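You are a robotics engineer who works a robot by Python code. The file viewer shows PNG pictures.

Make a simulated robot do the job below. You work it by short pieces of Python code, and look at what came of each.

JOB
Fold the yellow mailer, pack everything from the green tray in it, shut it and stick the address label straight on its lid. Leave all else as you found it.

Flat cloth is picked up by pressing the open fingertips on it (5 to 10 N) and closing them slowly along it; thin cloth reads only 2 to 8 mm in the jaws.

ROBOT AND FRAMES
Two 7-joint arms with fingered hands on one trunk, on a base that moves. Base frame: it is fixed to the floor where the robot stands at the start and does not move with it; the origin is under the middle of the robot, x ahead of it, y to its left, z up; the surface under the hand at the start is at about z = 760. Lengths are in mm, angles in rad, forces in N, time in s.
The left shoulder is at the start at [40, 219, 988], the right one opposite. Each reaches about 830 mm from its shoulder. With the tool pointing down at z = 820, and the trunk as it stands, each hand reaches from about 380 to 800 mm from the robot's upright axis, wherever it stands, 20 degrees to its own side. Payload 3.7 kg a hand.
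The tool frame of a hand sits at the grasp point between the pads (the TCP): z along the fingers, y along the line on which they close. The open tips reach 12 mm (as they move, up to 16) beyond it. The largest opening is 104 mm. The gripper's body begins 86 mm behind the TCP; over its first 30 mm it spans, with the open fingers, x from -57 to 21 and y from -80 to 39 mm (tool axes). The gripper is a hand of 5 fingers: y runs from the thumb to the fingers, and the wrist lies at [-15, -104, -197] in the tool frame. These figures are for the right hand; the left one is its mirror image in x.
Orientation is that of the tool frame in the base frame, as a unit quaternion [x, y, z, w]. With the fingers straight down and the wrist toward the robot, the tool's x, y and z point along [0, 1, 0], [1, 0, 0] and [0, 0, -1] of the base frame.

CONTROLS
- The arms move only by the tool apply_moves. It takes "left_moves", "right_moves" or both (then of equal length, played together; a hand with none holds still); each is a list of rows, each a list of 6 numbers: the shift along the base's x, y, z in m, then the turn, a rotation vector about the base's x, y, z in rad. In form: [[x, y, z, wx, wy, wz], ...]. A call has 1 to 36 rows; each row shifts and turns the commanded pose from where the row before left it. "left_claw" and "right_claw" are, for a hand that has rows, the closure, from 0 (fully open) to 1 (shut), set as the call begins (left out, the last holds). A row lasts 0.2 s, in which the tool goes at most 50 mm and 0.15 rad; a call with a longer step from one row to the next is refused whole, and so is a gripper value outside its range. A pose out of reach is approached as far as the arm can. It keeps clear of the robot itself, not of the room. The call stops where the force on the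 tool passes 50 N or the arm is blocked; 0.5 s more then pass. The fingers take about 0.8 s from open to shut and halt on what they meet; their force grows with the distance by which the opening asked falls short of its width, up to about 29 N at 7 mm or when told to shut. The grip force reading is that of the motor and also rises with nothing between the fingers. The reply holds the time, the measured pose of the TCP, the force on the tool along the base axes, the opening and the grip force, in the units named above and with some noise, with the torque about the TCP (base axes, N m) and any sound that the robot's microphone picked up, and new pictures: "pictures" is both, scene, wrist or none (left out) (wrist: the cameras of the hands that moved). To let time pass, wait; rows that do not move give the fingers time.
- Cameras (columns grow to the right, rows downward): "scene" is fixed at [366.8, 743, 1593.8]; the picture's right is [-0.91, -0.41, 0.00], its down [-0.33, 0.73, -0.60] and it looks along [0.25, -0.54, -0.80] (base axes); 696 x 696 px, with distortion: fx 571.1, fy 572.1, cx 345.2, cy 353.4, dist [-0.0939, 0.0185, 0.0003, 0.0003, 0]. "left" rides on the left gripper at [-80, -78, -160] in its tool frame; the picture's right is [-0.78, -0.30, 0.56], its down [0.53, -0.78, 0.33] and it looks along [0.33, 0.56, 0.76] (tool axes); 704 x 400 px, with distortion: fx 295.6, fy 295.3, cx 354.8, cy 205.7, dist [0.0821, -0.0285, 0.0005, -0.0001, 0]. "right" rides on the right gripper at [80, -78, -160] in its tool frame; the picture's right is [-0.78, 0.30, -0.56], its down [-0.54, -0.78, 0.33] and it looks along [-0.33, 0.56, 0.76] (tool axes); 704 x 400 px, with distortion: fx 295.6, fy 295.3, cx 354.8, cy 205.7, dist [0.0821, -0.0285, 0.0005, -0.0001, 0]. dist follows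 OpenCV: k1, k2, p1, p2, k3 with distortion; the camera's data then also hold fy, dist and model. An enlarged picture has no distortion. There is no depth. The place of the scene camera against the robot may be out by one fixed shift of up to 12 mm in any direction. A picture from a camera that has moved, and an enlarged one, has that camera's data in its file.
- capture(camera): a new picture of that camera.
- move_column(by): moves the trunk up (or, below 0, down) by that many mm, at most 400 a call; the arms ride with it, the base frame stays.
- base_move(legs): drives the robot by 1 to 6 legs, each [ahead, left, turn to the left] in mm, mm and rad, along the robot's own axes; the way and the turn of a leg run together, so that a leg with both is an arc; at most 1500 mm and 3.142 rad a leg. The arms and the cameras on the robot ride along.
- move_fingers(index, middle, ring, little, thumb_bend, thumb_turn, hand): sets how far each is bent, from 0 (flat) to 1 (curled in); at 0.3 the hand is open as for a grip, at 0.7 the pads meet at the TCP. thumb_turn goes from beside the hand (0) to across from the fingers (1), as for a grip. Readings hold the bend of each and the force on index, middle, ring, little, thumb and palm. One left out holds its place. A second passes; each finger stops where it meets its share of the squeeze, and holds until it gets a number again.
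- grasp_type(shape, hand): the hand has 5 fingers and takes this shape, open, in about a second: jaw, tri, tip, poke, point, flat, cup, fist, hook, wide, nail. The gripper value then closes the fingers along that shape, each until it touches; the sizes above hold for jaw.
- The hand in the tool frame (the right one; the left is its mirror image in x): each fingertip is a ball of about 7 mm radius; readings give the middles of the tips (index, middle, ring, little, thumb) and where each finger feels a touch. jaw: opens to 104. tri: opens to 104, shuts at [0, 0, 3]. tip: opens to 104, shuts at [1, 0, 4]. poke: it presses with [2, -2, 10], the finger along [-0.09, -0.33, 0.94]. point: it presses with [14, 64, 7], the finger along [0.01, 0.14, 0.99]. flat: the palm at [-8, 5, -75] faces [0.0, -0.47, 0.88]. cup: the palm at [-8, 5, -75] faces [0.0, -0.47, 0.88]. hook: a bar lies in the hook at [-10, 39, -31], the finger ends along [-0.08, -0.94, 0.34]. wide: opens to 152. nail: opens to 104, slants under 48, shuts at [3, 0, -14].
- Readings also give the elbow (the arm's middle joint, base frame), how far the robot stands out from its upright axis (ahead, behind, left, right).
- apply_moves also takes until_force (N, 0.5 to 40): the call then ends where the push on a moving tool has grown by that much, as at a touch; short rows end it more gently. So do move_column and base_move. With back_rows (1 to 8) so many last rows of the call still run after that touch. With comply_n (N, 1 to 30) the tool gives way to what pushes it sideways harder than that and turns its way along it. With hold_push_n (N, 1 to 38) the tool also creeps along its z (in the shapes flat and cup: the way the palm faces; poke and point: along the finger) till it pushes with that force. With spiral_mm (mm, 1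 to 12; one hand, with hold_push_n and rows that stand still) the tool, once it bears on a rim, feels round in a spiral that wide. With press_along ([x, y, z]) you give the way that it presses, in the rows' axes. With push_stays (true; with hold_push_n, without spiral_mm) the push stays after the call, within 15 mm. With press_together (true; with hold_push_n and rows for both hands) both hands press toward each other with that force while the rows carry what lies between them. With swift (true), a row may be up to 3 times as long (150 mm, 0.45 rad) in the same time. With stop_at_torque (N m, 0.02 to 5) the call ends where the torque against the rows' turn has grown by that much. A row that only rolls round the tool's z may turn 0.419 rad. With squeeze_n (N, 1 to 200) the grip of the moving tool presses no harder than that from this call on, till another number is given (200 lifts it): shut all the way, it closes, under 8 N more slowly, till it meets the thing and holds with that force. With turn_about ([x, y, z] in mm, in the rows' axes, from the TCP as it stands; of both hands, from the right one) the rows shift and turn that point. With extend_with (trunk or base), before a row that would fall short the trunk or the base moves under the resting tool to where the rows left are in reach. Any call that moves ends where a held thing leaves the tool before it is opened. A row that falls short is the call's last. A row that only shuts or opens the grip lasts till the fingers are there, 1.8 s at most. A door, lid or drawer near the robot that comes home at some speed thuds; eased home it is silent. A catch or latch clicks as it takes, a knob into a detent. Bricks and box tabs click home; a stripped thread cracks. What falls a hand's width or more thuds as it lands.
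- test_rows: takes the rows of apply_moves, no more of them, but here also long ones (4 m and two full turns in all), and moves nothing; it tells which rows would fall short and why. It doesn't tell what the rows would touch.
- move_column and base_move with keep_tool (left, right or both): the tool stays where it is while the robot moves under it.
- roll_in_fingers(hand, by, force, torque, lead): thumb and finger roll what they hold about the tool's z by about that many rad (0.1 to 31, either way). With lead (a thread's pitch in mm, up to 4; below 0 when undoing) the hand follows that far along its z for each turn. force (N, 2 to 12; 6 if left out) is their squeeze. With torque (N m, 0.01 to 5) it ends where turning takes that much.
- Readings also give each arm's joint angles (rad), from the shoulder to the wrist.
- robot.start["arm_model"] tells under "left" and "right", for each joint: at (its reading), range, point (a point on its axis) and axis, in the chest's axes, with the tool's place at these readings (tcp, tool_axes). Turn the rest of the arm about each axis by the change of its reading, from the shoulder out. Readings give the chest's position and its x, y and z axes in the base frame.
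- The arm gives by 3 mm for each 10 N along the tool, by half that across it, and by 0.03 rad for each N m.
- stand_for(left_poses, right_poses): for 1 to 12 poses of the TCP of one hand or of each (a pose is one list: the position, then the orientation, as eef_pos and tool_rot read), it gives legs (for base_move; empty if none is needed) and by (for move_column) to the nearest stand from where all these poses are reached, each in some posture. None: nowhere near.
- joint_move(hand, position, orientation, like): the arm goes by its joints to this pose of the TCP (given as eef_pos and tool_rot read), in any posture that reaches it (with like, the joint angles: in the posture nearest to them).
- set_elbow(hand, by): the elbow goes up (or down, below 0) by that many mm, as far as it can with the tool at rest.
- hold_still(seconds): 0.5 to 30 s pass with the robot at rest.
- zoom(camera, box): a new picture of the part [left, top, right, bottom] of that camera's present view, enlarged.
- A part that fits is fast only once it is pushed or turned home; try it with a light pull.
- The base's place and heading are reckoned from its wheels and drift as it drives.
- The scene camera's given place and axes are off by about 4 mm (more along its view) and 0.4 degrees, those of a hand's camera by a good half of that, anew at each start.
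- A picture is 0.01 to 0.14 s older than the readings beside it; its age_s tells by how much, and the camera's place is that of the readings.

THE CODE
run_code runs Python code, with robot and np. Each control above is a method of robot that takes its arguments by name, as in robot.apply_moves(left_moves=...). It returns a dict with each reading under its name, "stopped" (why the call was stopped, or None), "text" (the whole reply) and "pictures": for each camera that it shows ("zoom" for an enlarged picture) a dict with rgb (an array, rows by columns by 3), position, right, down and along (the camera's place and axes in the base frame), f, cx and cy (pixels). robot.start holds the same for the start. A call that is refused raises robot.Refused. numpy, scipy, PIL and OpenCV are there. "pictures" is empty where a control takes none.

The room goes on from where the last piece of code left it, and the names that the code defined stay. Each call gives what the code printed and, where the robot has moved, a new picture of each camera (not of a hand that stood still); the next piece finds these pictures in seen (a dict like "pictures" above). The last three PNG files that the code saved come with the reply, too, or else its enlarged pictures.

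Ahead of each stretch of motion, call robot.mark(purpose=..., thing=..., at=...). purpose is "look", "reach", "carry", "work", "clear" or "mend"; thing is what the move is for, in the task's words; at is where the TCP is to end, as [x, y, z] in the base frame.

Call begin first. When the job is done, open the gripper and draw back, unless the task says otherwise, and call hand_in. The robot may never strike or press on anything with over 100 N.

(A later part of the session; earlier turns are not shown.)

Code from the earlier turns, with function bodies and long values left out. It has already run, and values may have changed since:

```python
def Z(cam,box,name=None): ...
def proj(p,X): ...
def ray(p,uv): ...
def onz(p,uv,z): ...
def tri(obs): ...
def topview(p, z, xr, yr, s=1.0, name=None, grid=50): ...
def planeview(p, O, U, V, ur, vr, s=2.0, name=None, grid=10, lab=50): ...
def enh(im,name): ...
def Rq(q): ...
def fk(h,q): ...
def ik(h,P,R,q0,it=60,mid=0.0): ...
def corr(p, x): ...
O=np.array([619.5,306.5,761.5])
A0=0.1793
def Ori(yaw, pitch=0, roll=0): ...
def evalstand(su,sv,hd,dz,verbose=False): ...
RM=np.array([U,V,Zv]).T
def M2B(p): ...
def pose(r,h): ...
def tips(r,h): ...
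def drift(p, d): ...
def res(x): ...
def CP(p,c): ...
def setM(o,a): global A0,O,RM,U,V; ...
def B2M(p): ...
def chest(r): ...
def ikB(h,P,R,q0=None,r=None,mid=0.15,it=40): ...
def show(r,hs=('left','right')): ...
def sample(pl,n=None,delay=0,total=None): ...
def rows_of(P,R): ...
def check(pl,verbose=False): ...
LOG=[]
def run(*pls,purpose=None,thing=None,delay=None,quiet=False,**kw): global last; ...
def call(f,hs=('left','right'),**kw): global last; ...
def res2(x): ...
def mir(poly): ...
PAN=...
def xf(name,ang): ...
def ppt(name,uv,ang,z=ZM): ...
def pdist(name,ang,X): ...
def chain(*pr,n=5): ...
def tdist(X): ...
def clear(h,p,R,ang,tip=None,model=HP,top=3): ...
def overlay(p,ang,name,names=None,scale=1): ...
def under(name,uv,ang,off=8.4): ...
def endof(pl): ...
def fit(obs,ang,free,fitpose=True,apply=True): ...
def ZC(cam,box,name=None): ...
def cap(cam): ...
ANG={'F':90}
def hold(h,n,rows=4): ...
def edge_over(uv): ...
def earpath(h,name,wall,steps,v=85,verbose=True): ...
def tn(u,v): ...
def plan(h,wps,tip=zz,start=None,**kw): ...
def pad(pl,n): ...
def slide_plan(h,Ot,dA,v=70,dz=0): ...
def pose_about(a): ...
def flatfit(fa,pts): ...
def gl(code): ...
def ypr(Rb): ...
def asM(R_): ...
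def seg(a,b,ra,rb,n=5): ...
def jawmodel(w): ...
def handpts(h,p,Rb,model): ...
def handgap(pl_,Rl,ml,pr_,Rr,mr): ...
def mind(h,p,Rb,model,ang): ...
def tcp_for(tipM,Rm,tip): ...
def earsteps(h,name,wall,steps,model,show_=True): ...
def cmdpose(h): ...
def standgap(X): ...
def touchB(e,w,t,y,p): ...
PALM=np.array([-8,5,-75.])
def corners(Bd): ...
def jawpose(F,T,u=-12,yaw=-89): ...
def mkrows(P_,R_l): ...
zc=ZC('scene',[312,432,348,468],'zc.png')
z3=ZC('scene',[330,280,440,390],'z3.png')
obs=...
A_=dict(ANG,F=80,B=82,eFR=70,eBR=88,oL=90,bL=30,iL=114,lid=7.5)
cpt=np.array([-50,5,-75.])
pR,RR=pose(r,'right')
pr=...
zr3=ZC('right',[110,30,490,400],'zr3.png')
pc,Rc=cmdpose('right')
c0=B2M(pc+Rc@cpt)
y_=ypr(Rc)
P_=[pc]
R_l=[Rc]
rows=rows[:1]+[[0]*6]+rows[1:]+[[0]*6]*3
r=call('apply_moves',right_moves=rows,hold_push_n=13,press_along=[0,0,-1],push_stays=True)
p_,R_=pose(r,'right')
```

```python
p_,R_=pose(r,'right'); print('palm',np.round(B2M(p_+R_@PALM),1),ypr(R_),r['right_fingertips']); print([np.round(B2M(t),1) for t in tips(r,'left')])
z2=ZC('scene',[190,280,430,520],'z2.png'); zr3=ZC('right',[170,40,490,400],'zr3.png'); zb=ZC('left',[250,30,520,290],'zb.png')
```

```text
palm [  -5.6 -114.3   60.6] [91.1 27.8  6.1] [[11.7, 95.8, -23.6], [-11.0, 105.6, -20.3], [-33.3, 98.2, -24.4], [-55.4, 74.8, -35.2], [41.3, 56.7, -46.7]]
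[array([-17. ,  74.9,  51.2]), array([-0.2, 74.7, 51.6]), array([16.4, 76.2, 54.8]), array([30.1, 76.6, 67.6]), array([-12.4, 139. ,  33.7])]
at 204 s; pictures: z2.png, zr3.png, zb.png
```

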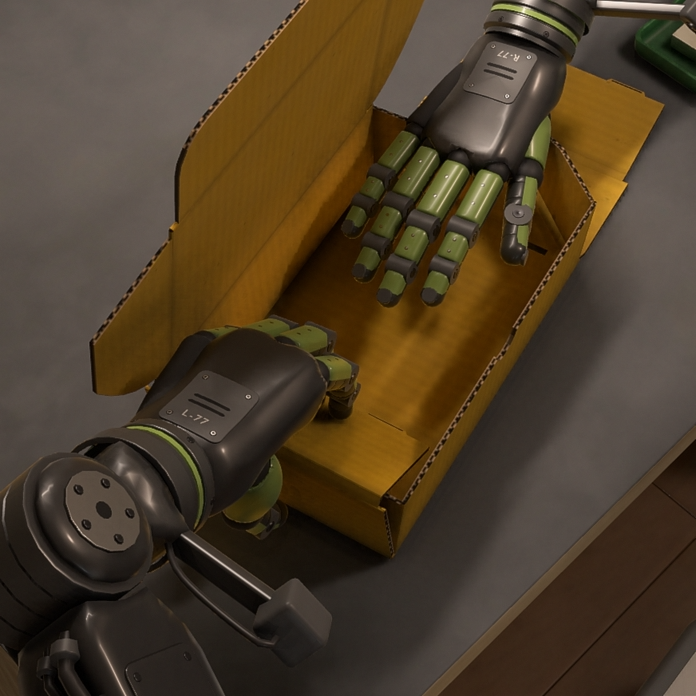

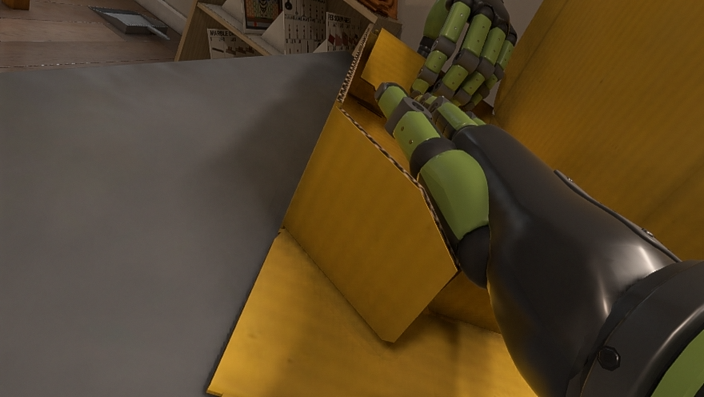

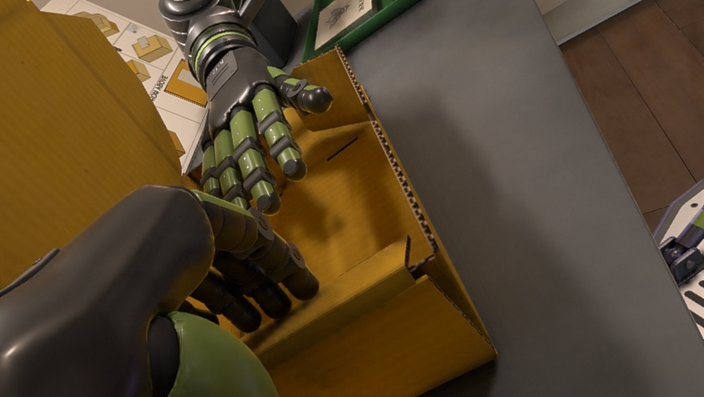

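```python
obs=[(z2,'iR',(-68.5,-255.9),0,(664,104)),(z2,'oR',(-75.4,-183.5),0,(627,183)),(z2,'oL',(-75.4,115.1),-2.6,(391,558)),(z2,'F',(-140.3,-112.4),-1.3,(594,202)),(z2,'F',(-140.3,112.4),-1.3,(401,502)),(z2,'eFR',(-137.2,-157),-1.3,(560,146)),
(z2,'oL',(-75.4,183.5),-2.6,(385,509)),(z2,'iL',(-68.5,255.9),-2.6,(427,447)),(z2,'B',(140.3,-112.4),-1.3,(373,107)),(z2,'dL',(260,163.4),-1.3,(92,342)),(z2,'lid',(286.6,105.1),-1.3,(170,231)),
(zr3,'oR',(-75.4,-115.1),0,(282,232)),(zr3,'oR',(-75.4,-183.5),0,(208,392)),(zr3,'F',(-140.3,-112.4),-1.3,(339,103)),(zr3,'eFR',(-137.2,-157),-1.3,(421,188)),(zr3,'eFR',(-124.2,-181.8),-1.3,(458,269)),(zr3,'eFR',(-81.5,-181.8),-2.6,(396,342)),
(zb,'oL',(-75.4,115.1),-2.6,(495,358)),(zb,'F',(-140.3,112.4),-1.3,(436,254)),(zb,'F',(-140.3,-112.4),-1.3,(339,48)),(zb,'oL',(-75.4,183.5),-2.6,(425,275))]
A_=dict(ANG,F=85,B=91,eFR=55,oL=88,bL=30,iL=95,lid=7.5)
fit(obs,A_,['F','B','eFR','oL','iL','lid'],fitpose=True,apply=True); print(O,np.degrees(A0)); ANG.update(A_)
print([np.round(B2M(t),1) for t in tips(r,'left')],r['left_fingertips'],np.round(B2M(pose(r,'left')[0]),1))
zc=ZC('scene',[308,432,344,468],'zc.png')
```

```text
shift(M) [2.2 0.6 0. ] turn deg -0.96 {'F': 84.1, 'B': 92.0, 'eFR': 51.7, 'oL': 86.2, 'iL': 100.6, 'lid': 6.9} res mm [ 1.5  1.1  0.6  0.4 -1.2 -0.4 -0.3  1.  -1.2  0.2  1.6  1.5 -2.2 -0.4 -0.6 -0.2  0.  -1.4  2.8  2.4 -2.6 -1.5  0.5 -0.8  2.  -1.7  1.   1.   1.6  0.3  1.4  0.2  0.2
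  0.7  1.6 -2.5  0.2 -1.8 -1.3 -4.1  0.2 -1.4]
[622.8 278.  762.6] -5.029239295219417
[array([-20.4,  73.9,  51.2]), array([-3.7, 74. , 51.6]), array([12.9, 75.9, 54.8]), array([26.6, 76.5, 67.6]), array([-16.9, 138.1,  33.7])] [[-5.9, 32.7, 4.6], [10.8, 33.3, 4.2], [27.4, 33.1, 0.6], [41.0, 36.7, -11.9], [0.0, -33.6, 3.0]] [-15.7 106.7  46.2]
at 204 s; pictures: zc.png
```

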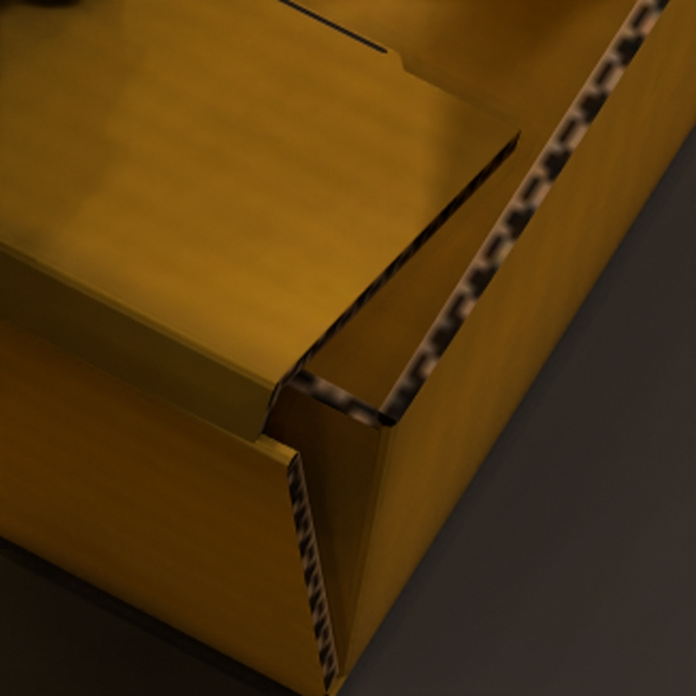

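```python
pc,Rc=cmdpose('left'); P_=[pc];R_l=[Rc]
for v_,z_,pt in [(106,41,12),(106,36.5,8),(106.5,33.5,5),(108,31.5,3),(109.5,30,1.5),(111,29,0.5),(112,28.5,0)]:
    P_.append(M2B([-14.5,v_,z_])); R_l.append(RM@Ori(-89,pt))
rows=mkrows(P_,R_l)+[[0]*6]*5
print(np.round(np.array(rows)*[1000,1000,1000,57.3,57.3,57.3],1)[:2])
robot.mark(purpose='work',thing='yellow mailer left inner wall',at=[float(x) for x in np.round(P_[-1])])
r=call('apply_moves',left_moves=rows,left_claw=1.0,squeeze_n=18)
def snd(r): return [l for l in r['text'].split('\n') if any(w in l.lower() for w in ('sound','click','heard','thud','crack','micro'))]
print(snd(r)); print([np.round(B2M(t),1) for t in tips(r,'left')], r.get('left_touch'),r['left_gripper_force'])
za=ZC('right',[280,40,420,170],'za.png')
zb=ZC('left',[350,130,520,290],'zb.png')
z2=ZC('scene',[190,300,410,520],'z2.png')
```

```text
[[ 1.  -0.7 -4.   4.6 -1.7 -1.2]
 [ 0.   0.  -4.5  4.  -0.3  0. ]]
t 206.4 stopped None
left tcpM [-15.  111.7  28.9] F(M) [ 0.7 -2.3 -0.7] w 33.4 ff [1.8, 0.9, 0.1, 0.0, 0.2, 0.1] q [1.281, 0.607, -1.127, 1.578, 1.817, -1.421, -0.878] idxM [-20.5  83.3  25.1]
right tcpM [-22.1 -84.5  -8. ] F(M) [ 0.2  0.4 12.4] w 0.1 ff [0.1, 0.1, 0.1, 0.1, 0.2, 12.4] q [1.253, 1.107, -1.532, 1.918, 2.412, -0.616, -1.136] idxM [-29.8 -10.9  58.4]
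>> left joints allow a turn about the tool's z of: [2.269, -4.014]
[]
[array([-20.5,  83.3,  25.1]), array([-4. , 83.9, 25.3]), array([12.6, 84.9, 29.5]), array([27.1, 82.1, 41. ]), array([-16.4, 126.6,  27.5])] [[-6.0, 23.3, 6.6], [11.5, 23.2, 5.5], None, None, None] 4.8
at 207 s; pictures: scene, left, za.png, zb.png, z2.png
```

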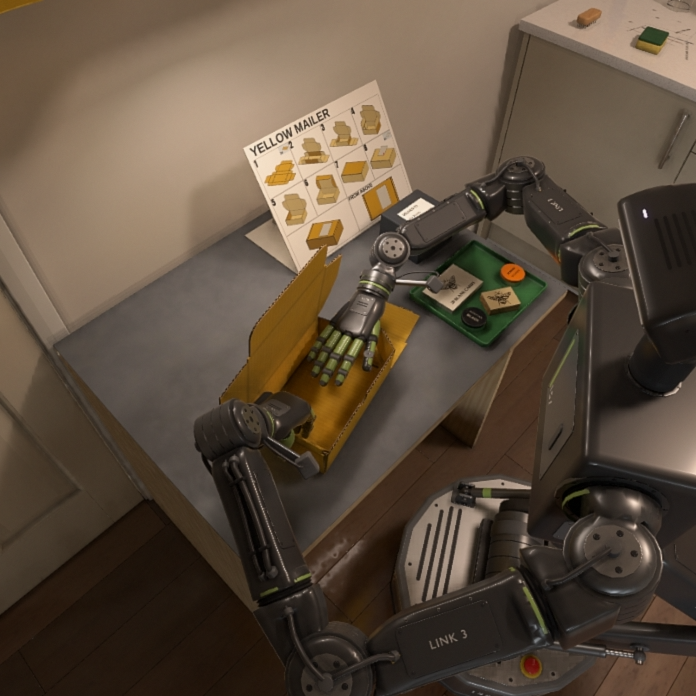

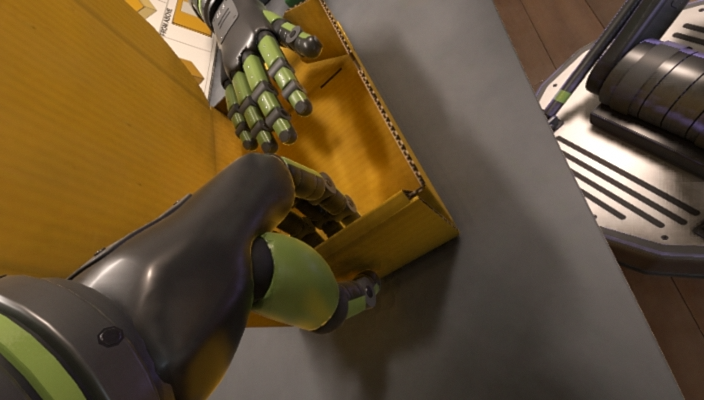

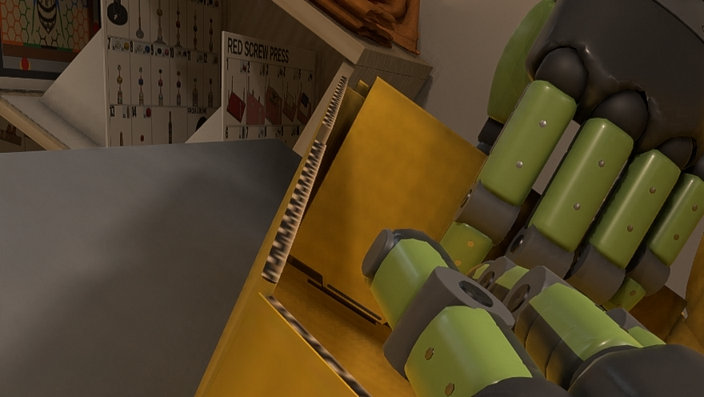

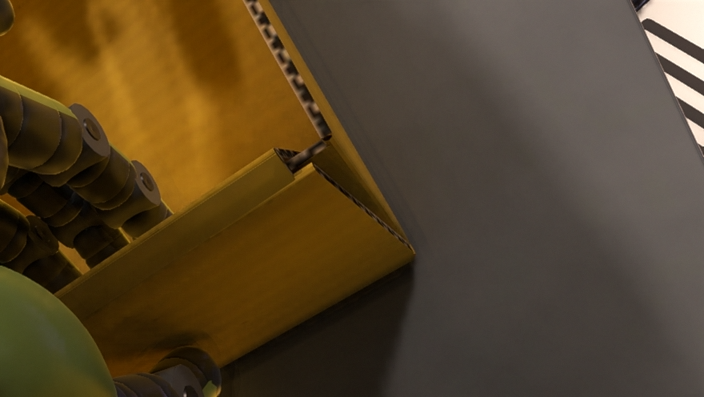

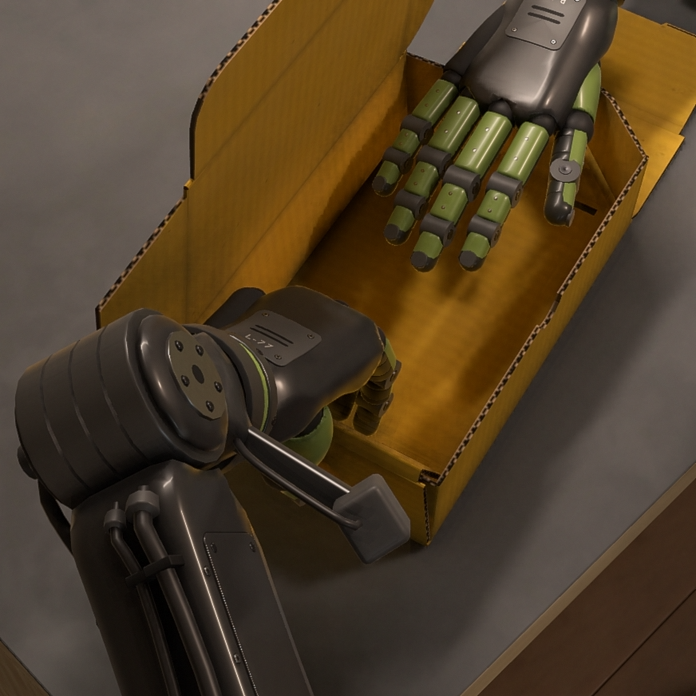

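```python
r=call('apply_moves',left_moves=[[0]*6]*8)
print(snd(r)); print([np.round(B2M(t),1) for t in tips(r,'left')], r.get('left_touch'),r['left_gripper_force'])
za=ZC('right',[280,40,420,170],'za.png')
zb=ZC('left',[350,130,520,290],'zb.png')
z2=ZC('scene',[190,300,410,520],'z2.png')
```

```text
t 208.7 stopped None
left tcpM [-15.3 113.6  27.9] F(M) [-2.   4.7  0.5] w 21.8 ff [4.3, 1.5, 0.3, 0.1, 11.5, 0.0] q [1.281, 0.611, -1.126, 1.576, 1.819, -1.422, -0.881] idxM [-21.1  95.8  24.4]
right tcpM [-21.5 -83.8  -6.7] F(M) [-0.1  0.3 12.1] w 0.1 ff [0.0, 0.0, 0.0, 0.0, 0.2, 12.3] q [1.253, 1.108, -1.532, 1.916, 2.414, -0.618, -1.138] idxM [-28.9 -10.2  59.7]
>> left joints allow a turn about the tool's z of: [2.269, -4.014]
[]
[array([-21.1,  95.8,  24.4]), array([-4.1, 96.1, 25.7]), array([12. , 96.2, 27.4]), array([26.8, 84. , 39.9]), array([-16.2, 119.4,  27.8])] [[-6.8, 11.6, 3.6], [11.0, 11.8, 3.4], [26.4, 12.3, -0.3], None, [-1.8, -1.6, 0.0]] 18.0
at 209 s; pictures: scene, left, za.png, zb.png, z2.png
```

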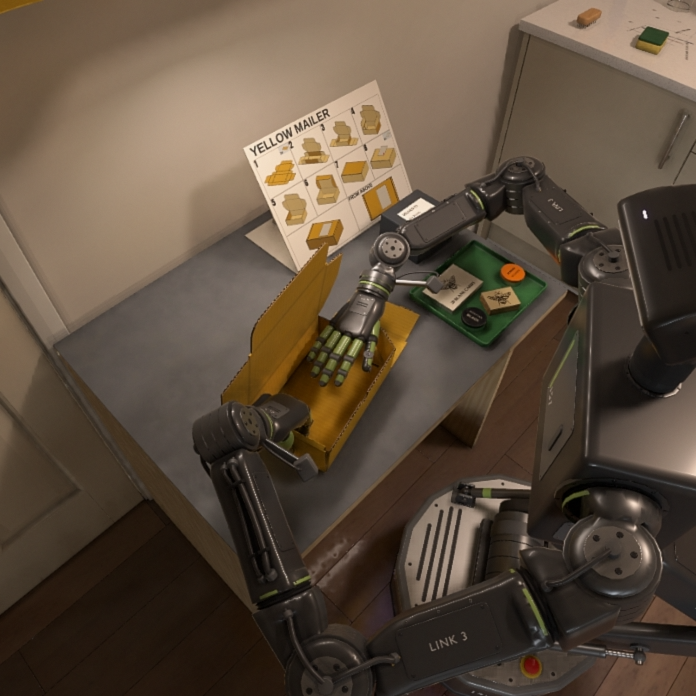

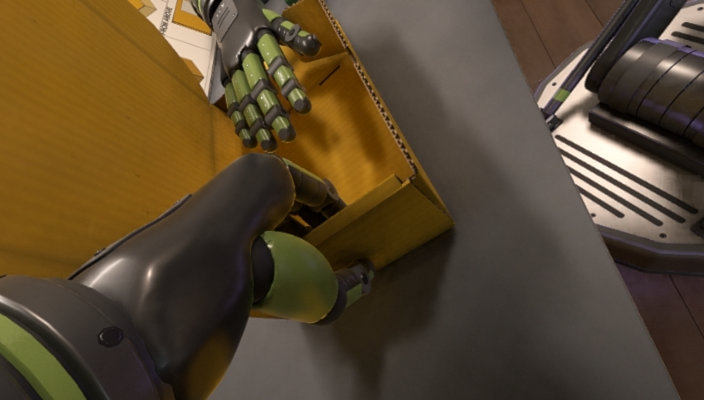

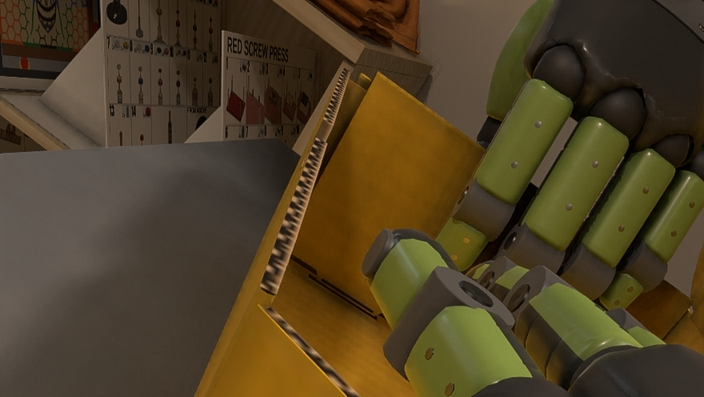

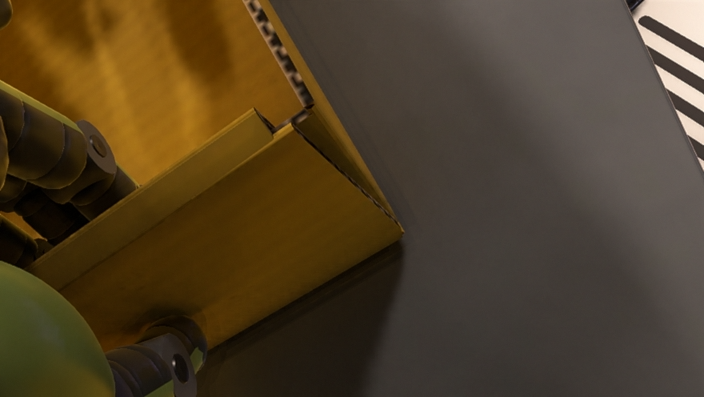

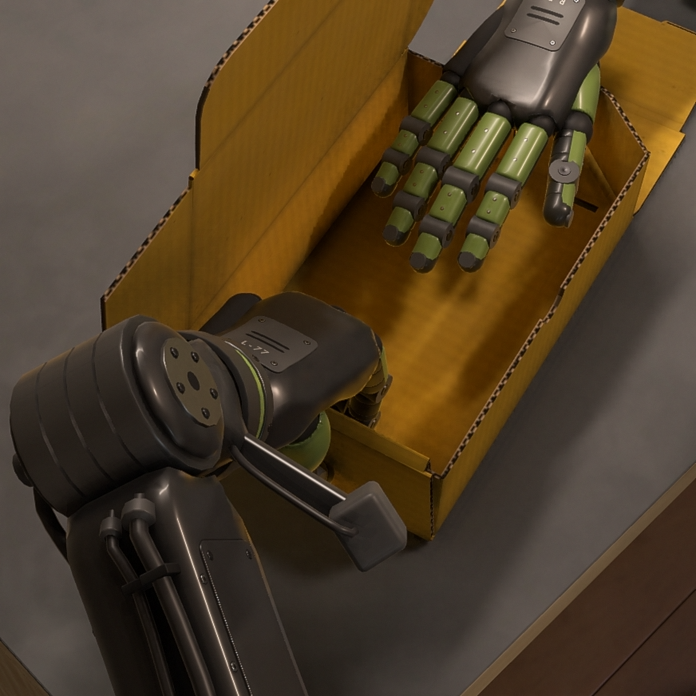

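```python
z3=ZC('scene',[330,280,440,390],'z3.png')
obs=[(z2,'oR',(-75.4,-183.5),0,(683,136)),(z2,'oL',(-75.4,115.1),-2.6,(432,541)),(z2,'F',(-140.3,-112.4),-1.3,(648,154)),(z2,'F',(-140.3,112.4),-1.3,(440,476)),(z2,'oL',(-75.4,183.5),-2.6,(432,479)),(z2,'B',(140.3,-112.4),-1.3,(408,53)),(z2,'dL',(260,163.4),-1.3,(102,300)),(z2,'lid',(286.6,105.1),-1.3,(190,177)),
(zb,'oL',(-75.4,115.1),-2.6,(403,234)),(zb,'F',(-140.3,112.4),-1.3,(309,106)),(zb,'oL',(-75.4,183.5),-2.6,(290,124))]
A_=dict(ANG,F=86,oL=91,bL=65,iL=115)
fit(obs,A_,['F','B','oL','lid'],fitpose=True,apply=True); print(O,np.degrees(A0)); ANG.update(A_)
print([np.round(B2M(t),1) for t in tips(r,'left')],np.round(B2M(pose(r,'left')[0]),1),np.round(B2M(cmdpose('left')[0]),1),ypr(pose(r,'left')[1]))
J34=jawmodel(34); J9=jawmodel(9)
J9['rest']=np.vstack([seg((x,22,-80),(x,-40,-112),11,11) for x in (-10,6,23,41)]+[np.array([[15,-58,-130,30],[15,-75,-158,35],[15,-104,-197,42],[-80,-82,-166,24.]])]); J34['rest']=J9['rest']
Rp=Ori(-89,8,-33)
pl=plan('left',[((-24,104,36),Ori(-89,4,-8),50),((-48,104,41),Rp,50),((-48,112,38),Rp,30),((-48,112,28),Rp,30)],wmax=0.6); check(pl)
for tc in [(-48,104,41),(-48,112,38),(-48,112,29)]:
    clear('left',np.array(tc,float),Rp,ANG,tip=np.zeros(3),model=J34 if tc[1]<110 else J9,top=3)
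```

```text
shift(M) [-0.3 -3.3  0. ] turn deg 0.14 {'F': 85.4, 'B': 91.9, 'oL': 91.4, 'lid': 6.1} res mm [ 2.5 -1.7 -1.7 -0.7 -0.1 -0.4 -1.4  1.  -2.5 -1.7  0.9 -3.2  2.9  3.6 -4.4  0.5  1.1 -1.9  1.1 -0.   1.1 -0.5]
[622.1 274.7 762.6] -4.886001774695376
[array([-20.5,  99.2,  24.4]), array([-3.5, 99.5, 25.7]), array([12.6, 99.6, 27.4]), array([27.4, 87.3, 39.9]), array([-15.5, 122.8,  27.8])] [-14.6 117.   27.9] [-14.3 114.9  28.7] [-89.2  -0.4   0.7]
left rows 9 margin 0.29 err 0.0 elbow z 906
every row is in reach
left fingertips at the last pose, as now bent (base frame): [[578.0, 373.0, 792.0], [592.0, 372.0, 785.0], [607.0, 371.0, 778.0], [626.0, 360.0, 781.0], [583.0, 396.0, 790.0]]
Traceback (most recent call last):
  File "code149", line 13, in <module>
    clear('left',np.array(tc,float),Rp,ANG,tip=np.zeros(3),model=J34 if tc[1]<110 else J9,top=3)
    ~~~~~^^^^^^^^^^^^^^^^^^^^^^^^^^^^^^^^^^^^^^^^^^^^^^^^^^^^^^^^^^^^^^^^^^^^^^^^^^^^^^^^^^^^^^^
  File "code25", line 48, in clear
    X,r=handpts(m,h,P,Rb);ds={n:(pdist(n,ang,X)-r).min() for n in PAN};ds['table']=(tdist(X)-r).min()
        ~~~~~~~^^^^^^^^^^
  File "code104", line 7, in handpts
    X=np.vstack(list(model.values())).copy()
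                     ^^^^^^^^^^^^
AttributeError: 'numpy.ndarray' object has no attribute 'values'
at 209 s; pictures: scene, z3.png
```

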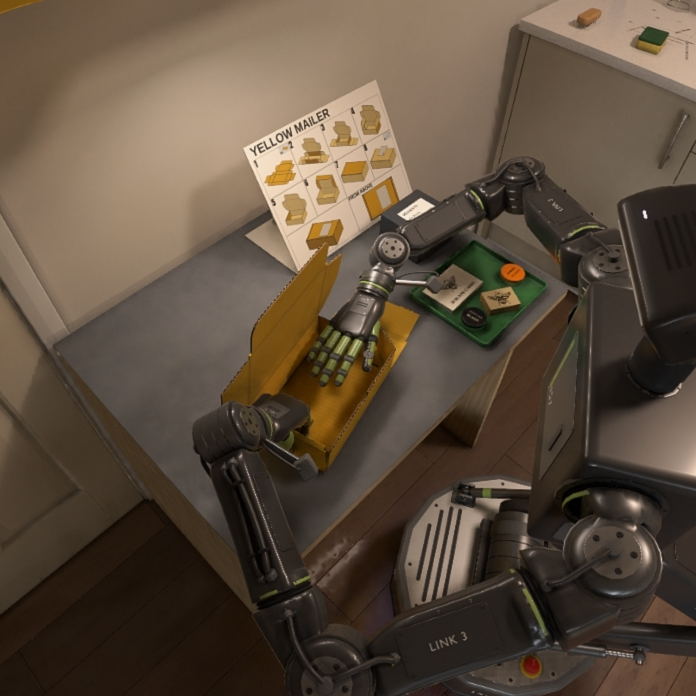

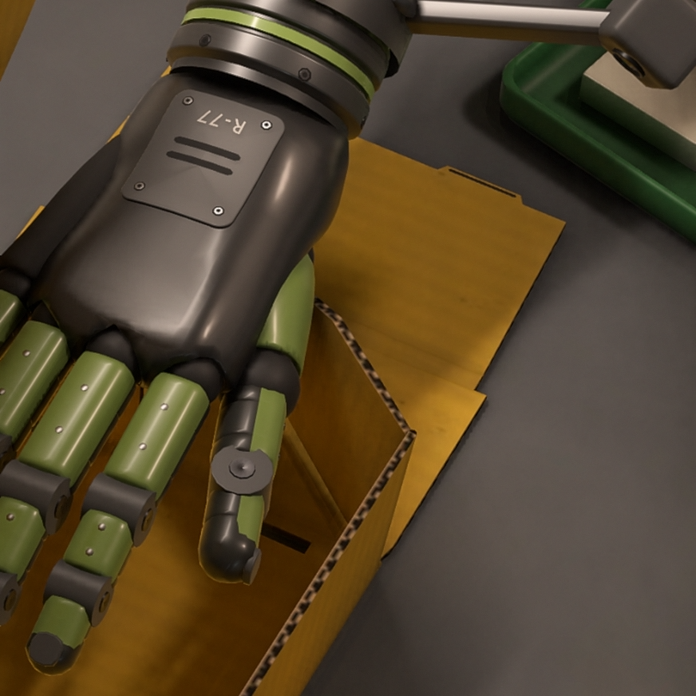

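```python
def clear2(h,tcM,Rm,ang,model,top=2,skip=()):
    X=handpts(h,M2B(tcM),RM@Rm,model); Xm=np.array([B2M(x) for x in X[:,:3]])
    keys=np.concatenate([[k]*len(v) for k,v in model.items()]); s=str(np.round(tcM))
    D={n:pdist(n,ang,Xm)-X[:,3] for n in PAN if n not in skip}; D['z0']=Xm[:,2]+2.6-X[:,3]
    for k in model:
        o=sorted((float(d[keys==k].min()),n) for n,d in D.items())[:top]
        s+=' | '+k+': '+' '.join('%s %.0f'%(n,d) for d,n in o)
    print(s)
for tc in [(-48,104,41),(-48,111,38),(-48,111,29)]:
    clear2('left',np.array(tc,float),Rp,ANG,J34 if tc[1]<110 else J9,top=3,skip=('eFL','eBL','z0'))
```

```text
[-48. 104.  41.] | index: F 17 iL 21 oL 27 | middle: iL 21 bL 24 oL 27 | ring: iL 19 bL 19 base 22 | little: iL 14 bL 14 oL 21 | thumb: oL 5 iL 11 bL 20 | rest: dL 4 bL 10 iL 10
[-48. 111.  38.] | index: iL 1 oL 7 bL 14 | middle: iL 1 oL 7 bL 13 | ring: iL 1 oL 7 bL 10 | little: iL -0 oL 5 bL 6 | thumb: oL -1 iL 5 bL 18 | rest: iL 4 bL 4 dL 8
[-48. 111.  29.] | index: iL 2 oL 8 bL 14 | middle: iL 2 oL 8 bL 10 | ring: iL 2 bL 6 oL 8 | little: iL -0 bL 2 oL 6 | thumb: oL -1 iL 5 base 19 | rest: iL -4 bL -4 oL 2
at 209 s; pictures: none, as the robot has not moved
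```

```python
pl=plan('left',[((-17,107,33),Ori(-89,3,-4),35),((-48,104,41),Rp,50)],wmax=0.6)
r=run(pl,purpose='work',thing='yellow mailer left inner wall',left_claw=0.67)
print([np.round(B2M(t),1) for t in tips(r,'left')])
if r['stopped'] is None:
    pl=plan('left',[((-48,111,38),Rp,9)]); 
    Ps,Rs_=sample(pl)[:2]; rows=[list(x) for x in rows_of(Ps,Rs_)]; rows+=[[0]*6]*(12-len(rows))
    r=call('apply_moves',left_moves=rows,left_claw=1.0,squeeze_n=18)
    print(snd(r)); print([np.round(B2M(t),1) for t in tips(r,'left')], r.get('left_touch'),r['left_gripper_force'])
za=ZC('right',[280,40,420,170],'za.png')
z2=ZC('scene',[190,300,410,520],'z2.png')
```

```text
t 211.2 stopped None
left tcpM [-49.2 104.5  42.6] F(M) [ 0.3 -1.3 -0.2] w 34.5 ff [0.1, 0.0, 1.2, 0.0, 0.1, 0.1] q [1.274, 0.463, -1.148, 1.208, 2.164, -1.709, -0.726] idxM [-54.   80.3  45.4]
>> left joints allow a turn about the tool's z of: [0.524, -3.491]
[array([-54. ,  80.3,  45.4]), array([-39.6,  80.8,  36. ]), array([-23.2,  79.1,  30.1]), array([-5.9, 80.5, 32. ]), array([-52.9, 129.6,  36.8])]
t 214.1 stopped None
left tcpM [-49.5 112.7  37.5] F(M) [-2.5  3.4 -0.9] w 17.3 ff [6.0, 0.9, 0.0, 2.7, 12.3, 0.6] q [1.269, 0.466, -1.147, 1.183, 2.162, -1.735, -0.759] idxM [-56.2  96.7  40.4]
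right tcpM [-21.9 -81.9  -7. ] F(M) [ 0.  -0.3 12.1] w 0.1 ff [0.1, 0.0, 0.0, 0.0, 0.2, 12.4] q [1.257, 1.108, -1.532, 1.918, 2.412, -0.618, -1.133] idxM [-29.2  -8.3  59.4]
>> left joints allow a turn about the tool's z of: [0.524, -3.491]
[]
[array([-56.2,  96.7,  40.4]), array([-40.1,  95. ,  32. ]), array([-23.5,  94.1,  24.8]), array([-5.9, 92.5, 27.8]), array([-51.3, 118.3,  36.1])] [[-4.3, 11.6, 2.6], [10.8, 12.1, 2.2], None, [50.3, 15.5, -72.1], [-0.5, -0.6, 1.8]] 18.2
at 214 s; pictures: scene, left, za.png, z2.png
```

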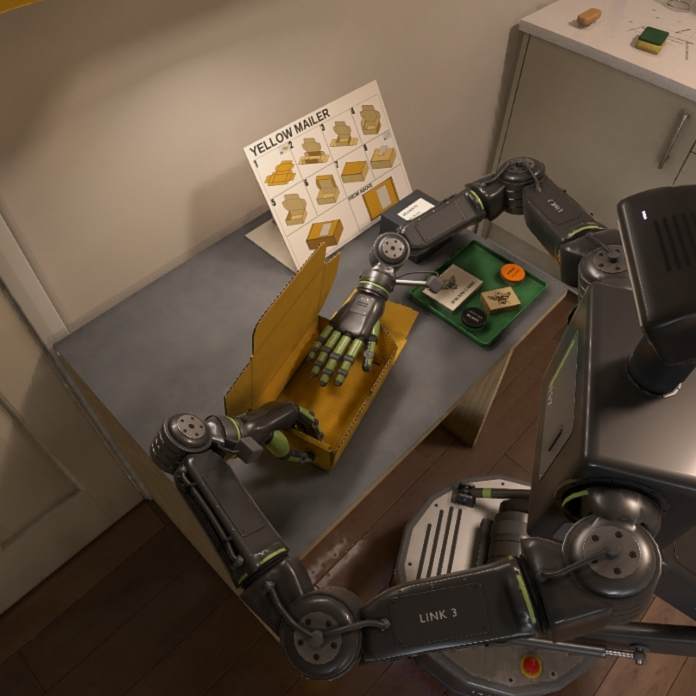

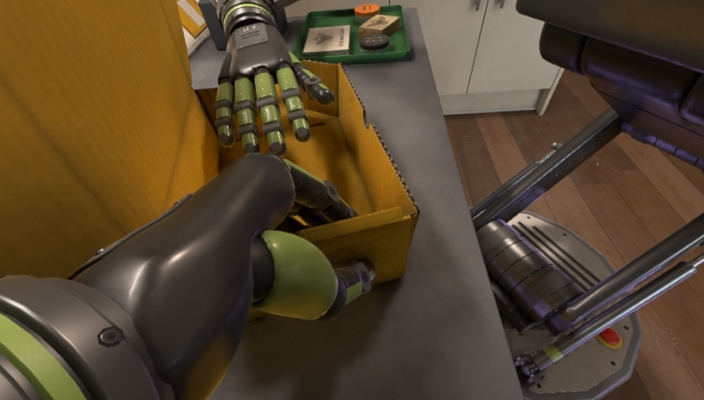

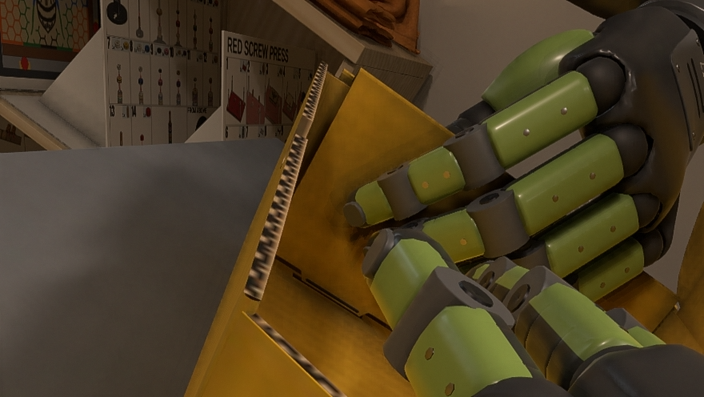

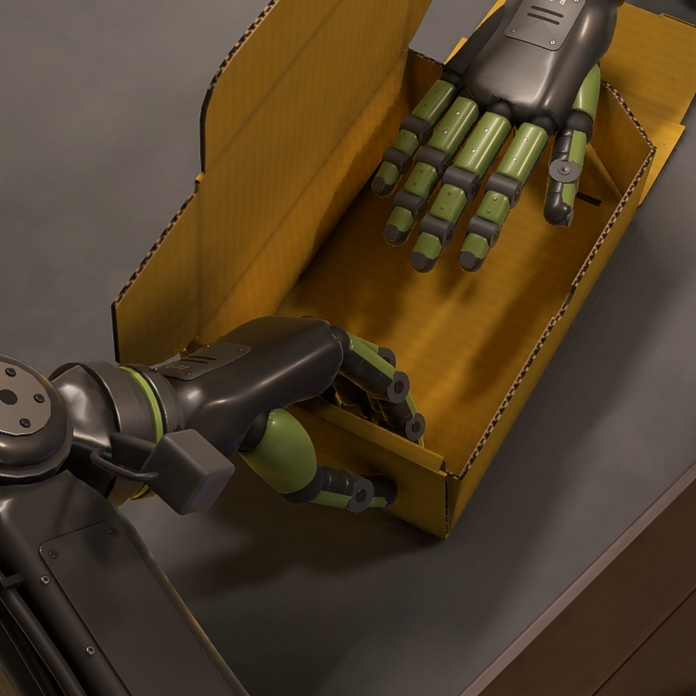

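```python
robot.mark(purpose='work',thing='yellow mailer left inner wall tabs',at=[float(x) for x in np.round(pose(r,'left')[0]-[0,0,4])])
r=call('apply_moves',left_moves=[[0]*6]*6,hold_push_n=28,press_along=[0,0,-1])
print(snd(r)); print([np.round(B2M(t),1) for t in tips(r,'left')], r.get('left_touch'),r['left_gripper_force'])
print([k for k in r if k not in LOG[-2]])
za=ZC('right',[280,40,420,170],'za.png')
zb=ZC('left',[320,170,450,300],'zb.png')
```

```text
t 215.8 stopped None
left tcpM [-47.2 114.4  31.1] F(M) [-2.9  7.2 26.8] w 16.2 ff [6.3, 0.8, 1.0, 7.7, 20.7, 4.6] q [1.258, 0.464, -1.14, 1.176, 2.145, -1.73, -0.801] idxM [-52.7  98.6  33.6]
right tcpM [-22.  -81.5  -7.8] F(M) [ 0.5  0.6 12.8] w 0.1 ff [0.0, 0.0, 0.0, 0.0, 0.2, 11.9] q [1.253, 1.105, -1.531, 1.913, 2.416, -0.623, -1.136] idxM [-29.2  -7.6  58.3]
>> left joints allow a turn about the tool's z of: [0.524, -3.491]
[]
[array([-52.7,  98.6,  33.6]), array([-37.7,  97.6,  25.6]), array([-22. ,  99.1,  18.4]), array([-3. , 96.4, 23.2]), array([-52.1, 119.5,  32.5])] [[-6.3, 9.7, 3.0], [11.0, 9.8, 1.2], [26.9, 10.4, -1.4], [49.0, 16.3, -73.8], [-3.8, 0.3, 1.2]] 17.6
[]
at 216 s; pictures: scene, left, za.png, zb.png
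```

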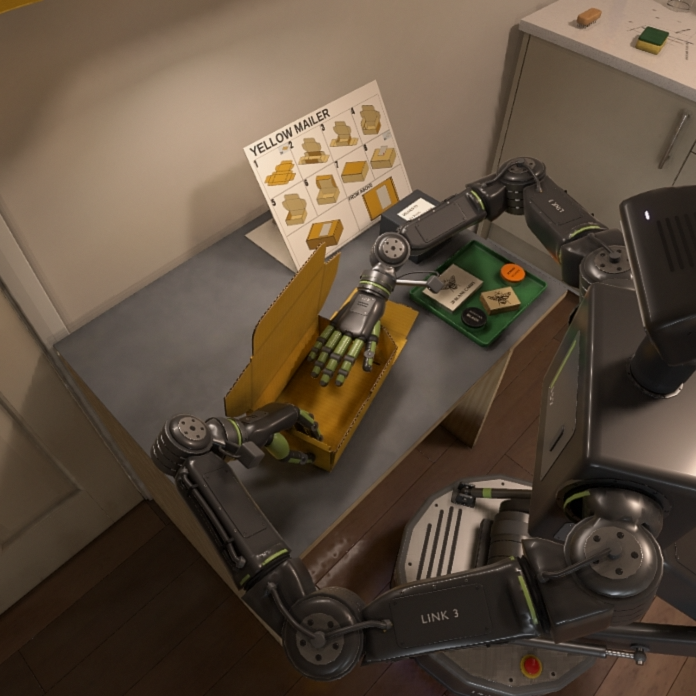

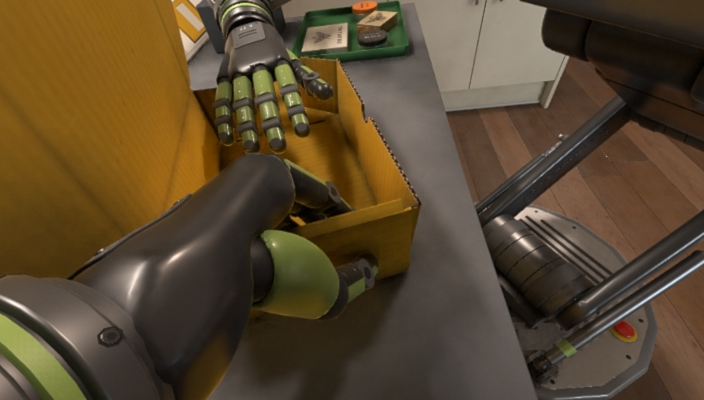

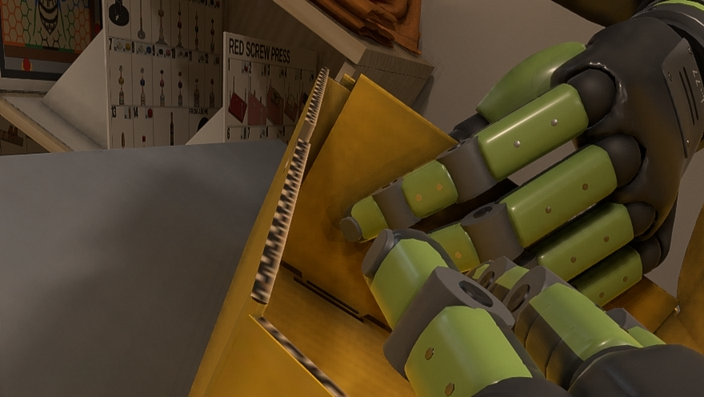

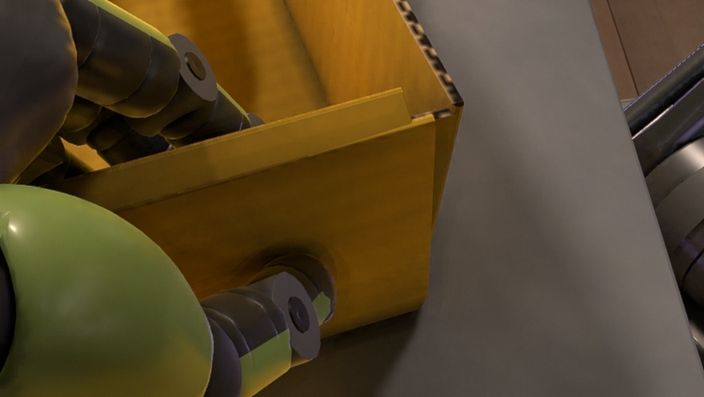

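```python
print([l for l in r['text'].split('\n') if not l.startswith(('left_','right_'))])
za=ZC('right',[325,115,375,155],'za.png')
zc=ZC('right',[330,50,370,80],'zc.png')
```

```text
['time: 215.8', "left joints allow a turn about the tool's z of: [0.524, -3.491]", 'trunk travel left (down, up): [-223.0, 249.0]', 'robot x, y, heading: [175.0, 242.9, 0.147]', 'stands out: [627.0, 431.0, 423.0, 561.0]', 'chest position: [169.3, 243.5, 984.6]', 'chest axes: [[0.9892, 0.1462, 0.0019], [-0.1462, 0.9893, -0.0003], [-0.002, 0.0001, 1.0]]']
at 216 s; pictures: za.png, zc.png
```

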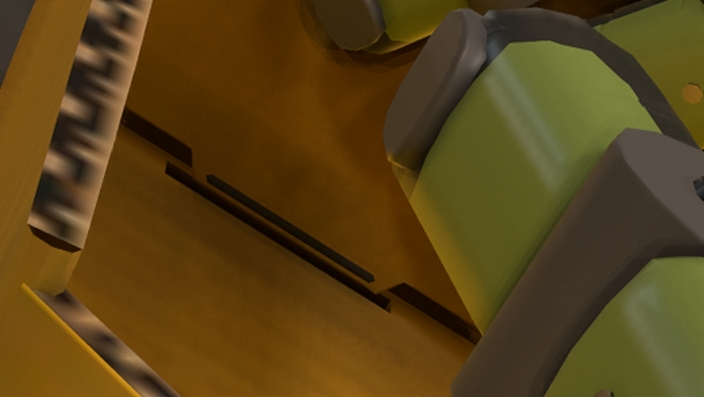

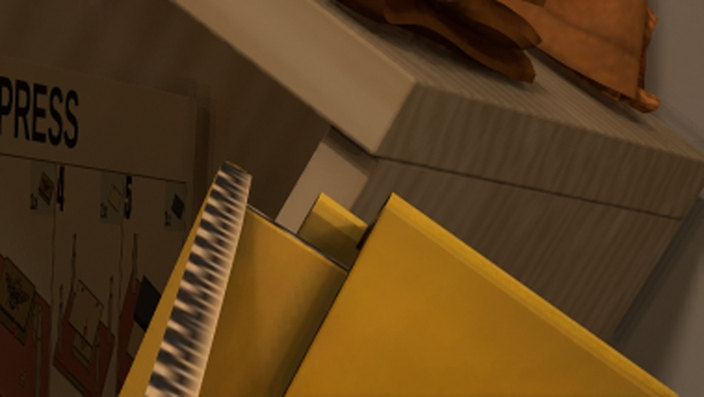

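```python
d=RM@np.array([-0.5,1.2,0])/1000
r=call('apply_moves',left_moves=[[d[0],d[1],0,0,0,0]]*2+[[0]*6]*5,hold_push_n=38,press_along=[0,0,-1],squeeze_n=13)
print([l for l in r['text'].split('\n') if not l.startswith(('left_','right_'))][:3]); print(snd(r)); print([np.round(B2M(t),1) for t in tips(r,'left')], r.get('left_touch'),r['left_gripper_force'])
za=ZC('right',[325,115,375,155],'za.png')
zc=ZC('right',[330,50,370,80],'zc.png')
```

```text
t 217.4 stopped None
left tcpM [-44.8 113.   26.7] F(M) [-0.8  3.2 37.6] w 16.5 ff [4.0, 0.0, 0.8, 13.7, 15.0, 15.3] q [1.244, 0.476, -1.131, 1.199, 2.128, -1.705, -0.827] idxM [-51.1  98.8  29. ]
right tcpM [-22.8 -82.6  -7. ] F(M) [ 2.2  0.1 13.8] w 0.1 ff [0.0, 0.0, 0.1, 0.1, 0.1, 12.6] q [1.253, 1.105, -1.531, 1.909, 2.416, -0.625, -1.138] idxM [-30.3  -8.8  59.1]
>> left joints allow a turn about the tool's z of: [0.524, -3.491]
['time: 217.4', "left joints allow a turn about the tool's z of: [0.524, -3.491]", 'trunk travel left (down, up): [-223.0, 249.0]']
[]
[array([-51.1,  98.8,  29. ]), array([-34.9,  96. ,  22.5]), array([-19.5,  98.6,  14.9]), array([ 0. , 93.8, 20.4]), array([-49.7, 118.1,  27.8])] [[-5.6, 9.1, 2.0], None, [27.8, 8.3, -0.5], [48.3, 16.1, -74.6], [-4.9, -0.9, 1.3]] 13.4
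at 217 s; pictures: scene, left, za.png, zc.png
```

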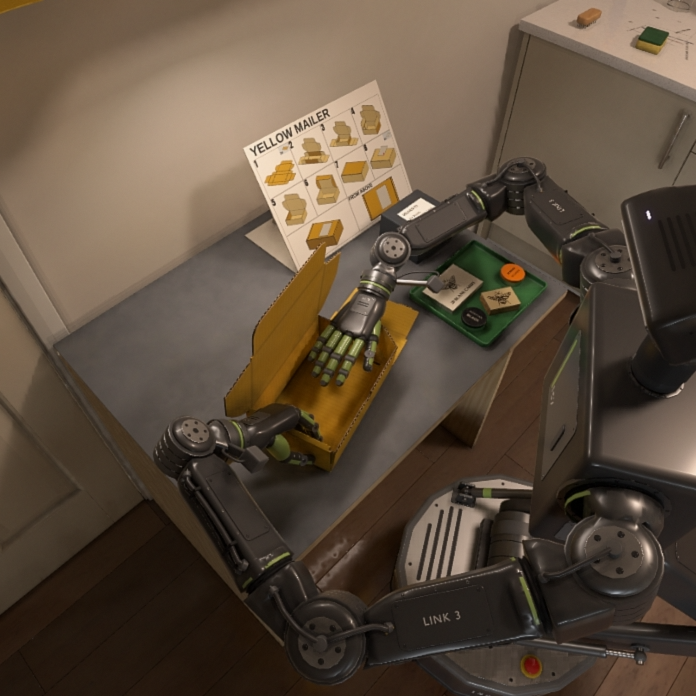

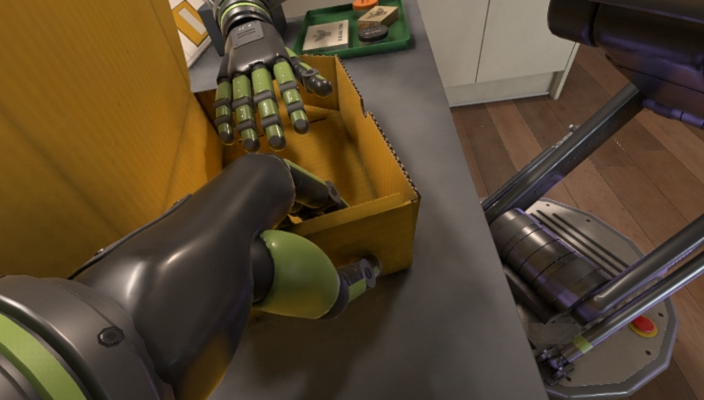

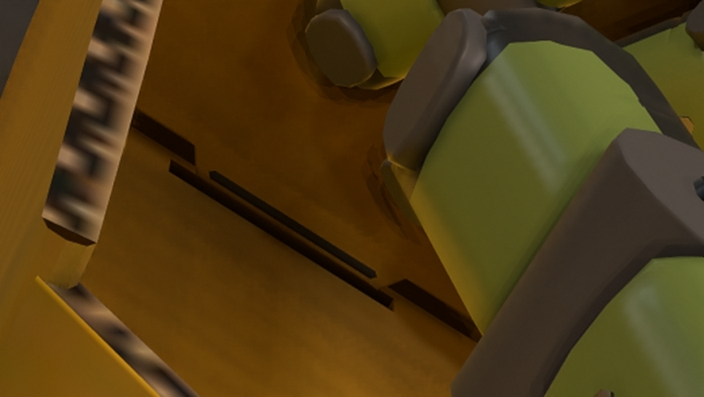

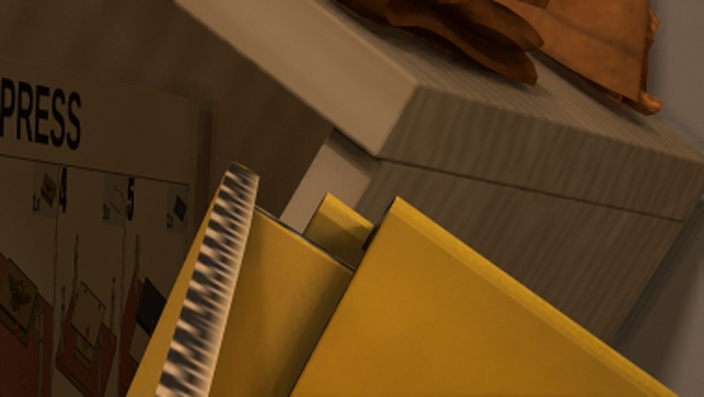

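```python
for e in LOG[-3:]:
    p_,R_=pose(e,'left'); print(e['time'],ypr(R_),[None if t is None else np.round(B2M(p_+R_@np.array(t)),1).tolist() for t in e['left_touch']])
    F=RM.T@np.array(e['left_ft_force']); T=RM.T@np.array(e['left_torque']); print('  F',F,'T',np.round(T*1000),'tcp',np.round(B2M(p_),1), e['left_bend'])
z2=ZC('scene',[235,375,345,485],'z2.png')
zb=ZC('left',[230,130,440,300],'zb.png')
zr=ZC('right',[380,60,500,170],'zr.png')
```

```text
214.1 [-89.8   8.2 -33.1] [[-53.6, 100.8, 39.1], [-40.7, 100.4, 31.2], None, [32.8, 107.9, 71.6], [-50.9, 113.0, 36.2]]
  F [-2.5  3.4 -0.9] T [ 126.  -69. -250.] tcp [-49.5 112.7  37.5] [0.64, 0.63, 0.62, 0.59, 0.64, 1.0]
215.8 [-90.8   8.9 -31.4] [[-53.5, 104.4, 33.1], [-37.8, 104.4, 25.7], [-22.9, 104.0, 19.6], [33.8, 108.5, 70.0], [-51.1, 114.0, 32.1]]
  F [-2.9  7.2 26.8] T [  90. -936. -620.] tcp [-47.2 114.4  31.1] [0.65, 0.64, 0.64, 0.62, 0.77, 1.0]
217.4 [-91.1   9.2 -29. ] [[-50.1, 103.8, 29.0], None, [-19.8, 104.4, 14.8], [34.3, 107.6, 70.0], [-49.8, 113.8, 27.8]]
  F [-0.8  3.2 37.6] T [  171. -2003.  -600.] tcp [-44.8 113.   26.7] [0.66, 0.64, 0.65, 0.62, 0.76, 1.0]
at 217 s; pictures: z2.png, zb.png, zr.png
```

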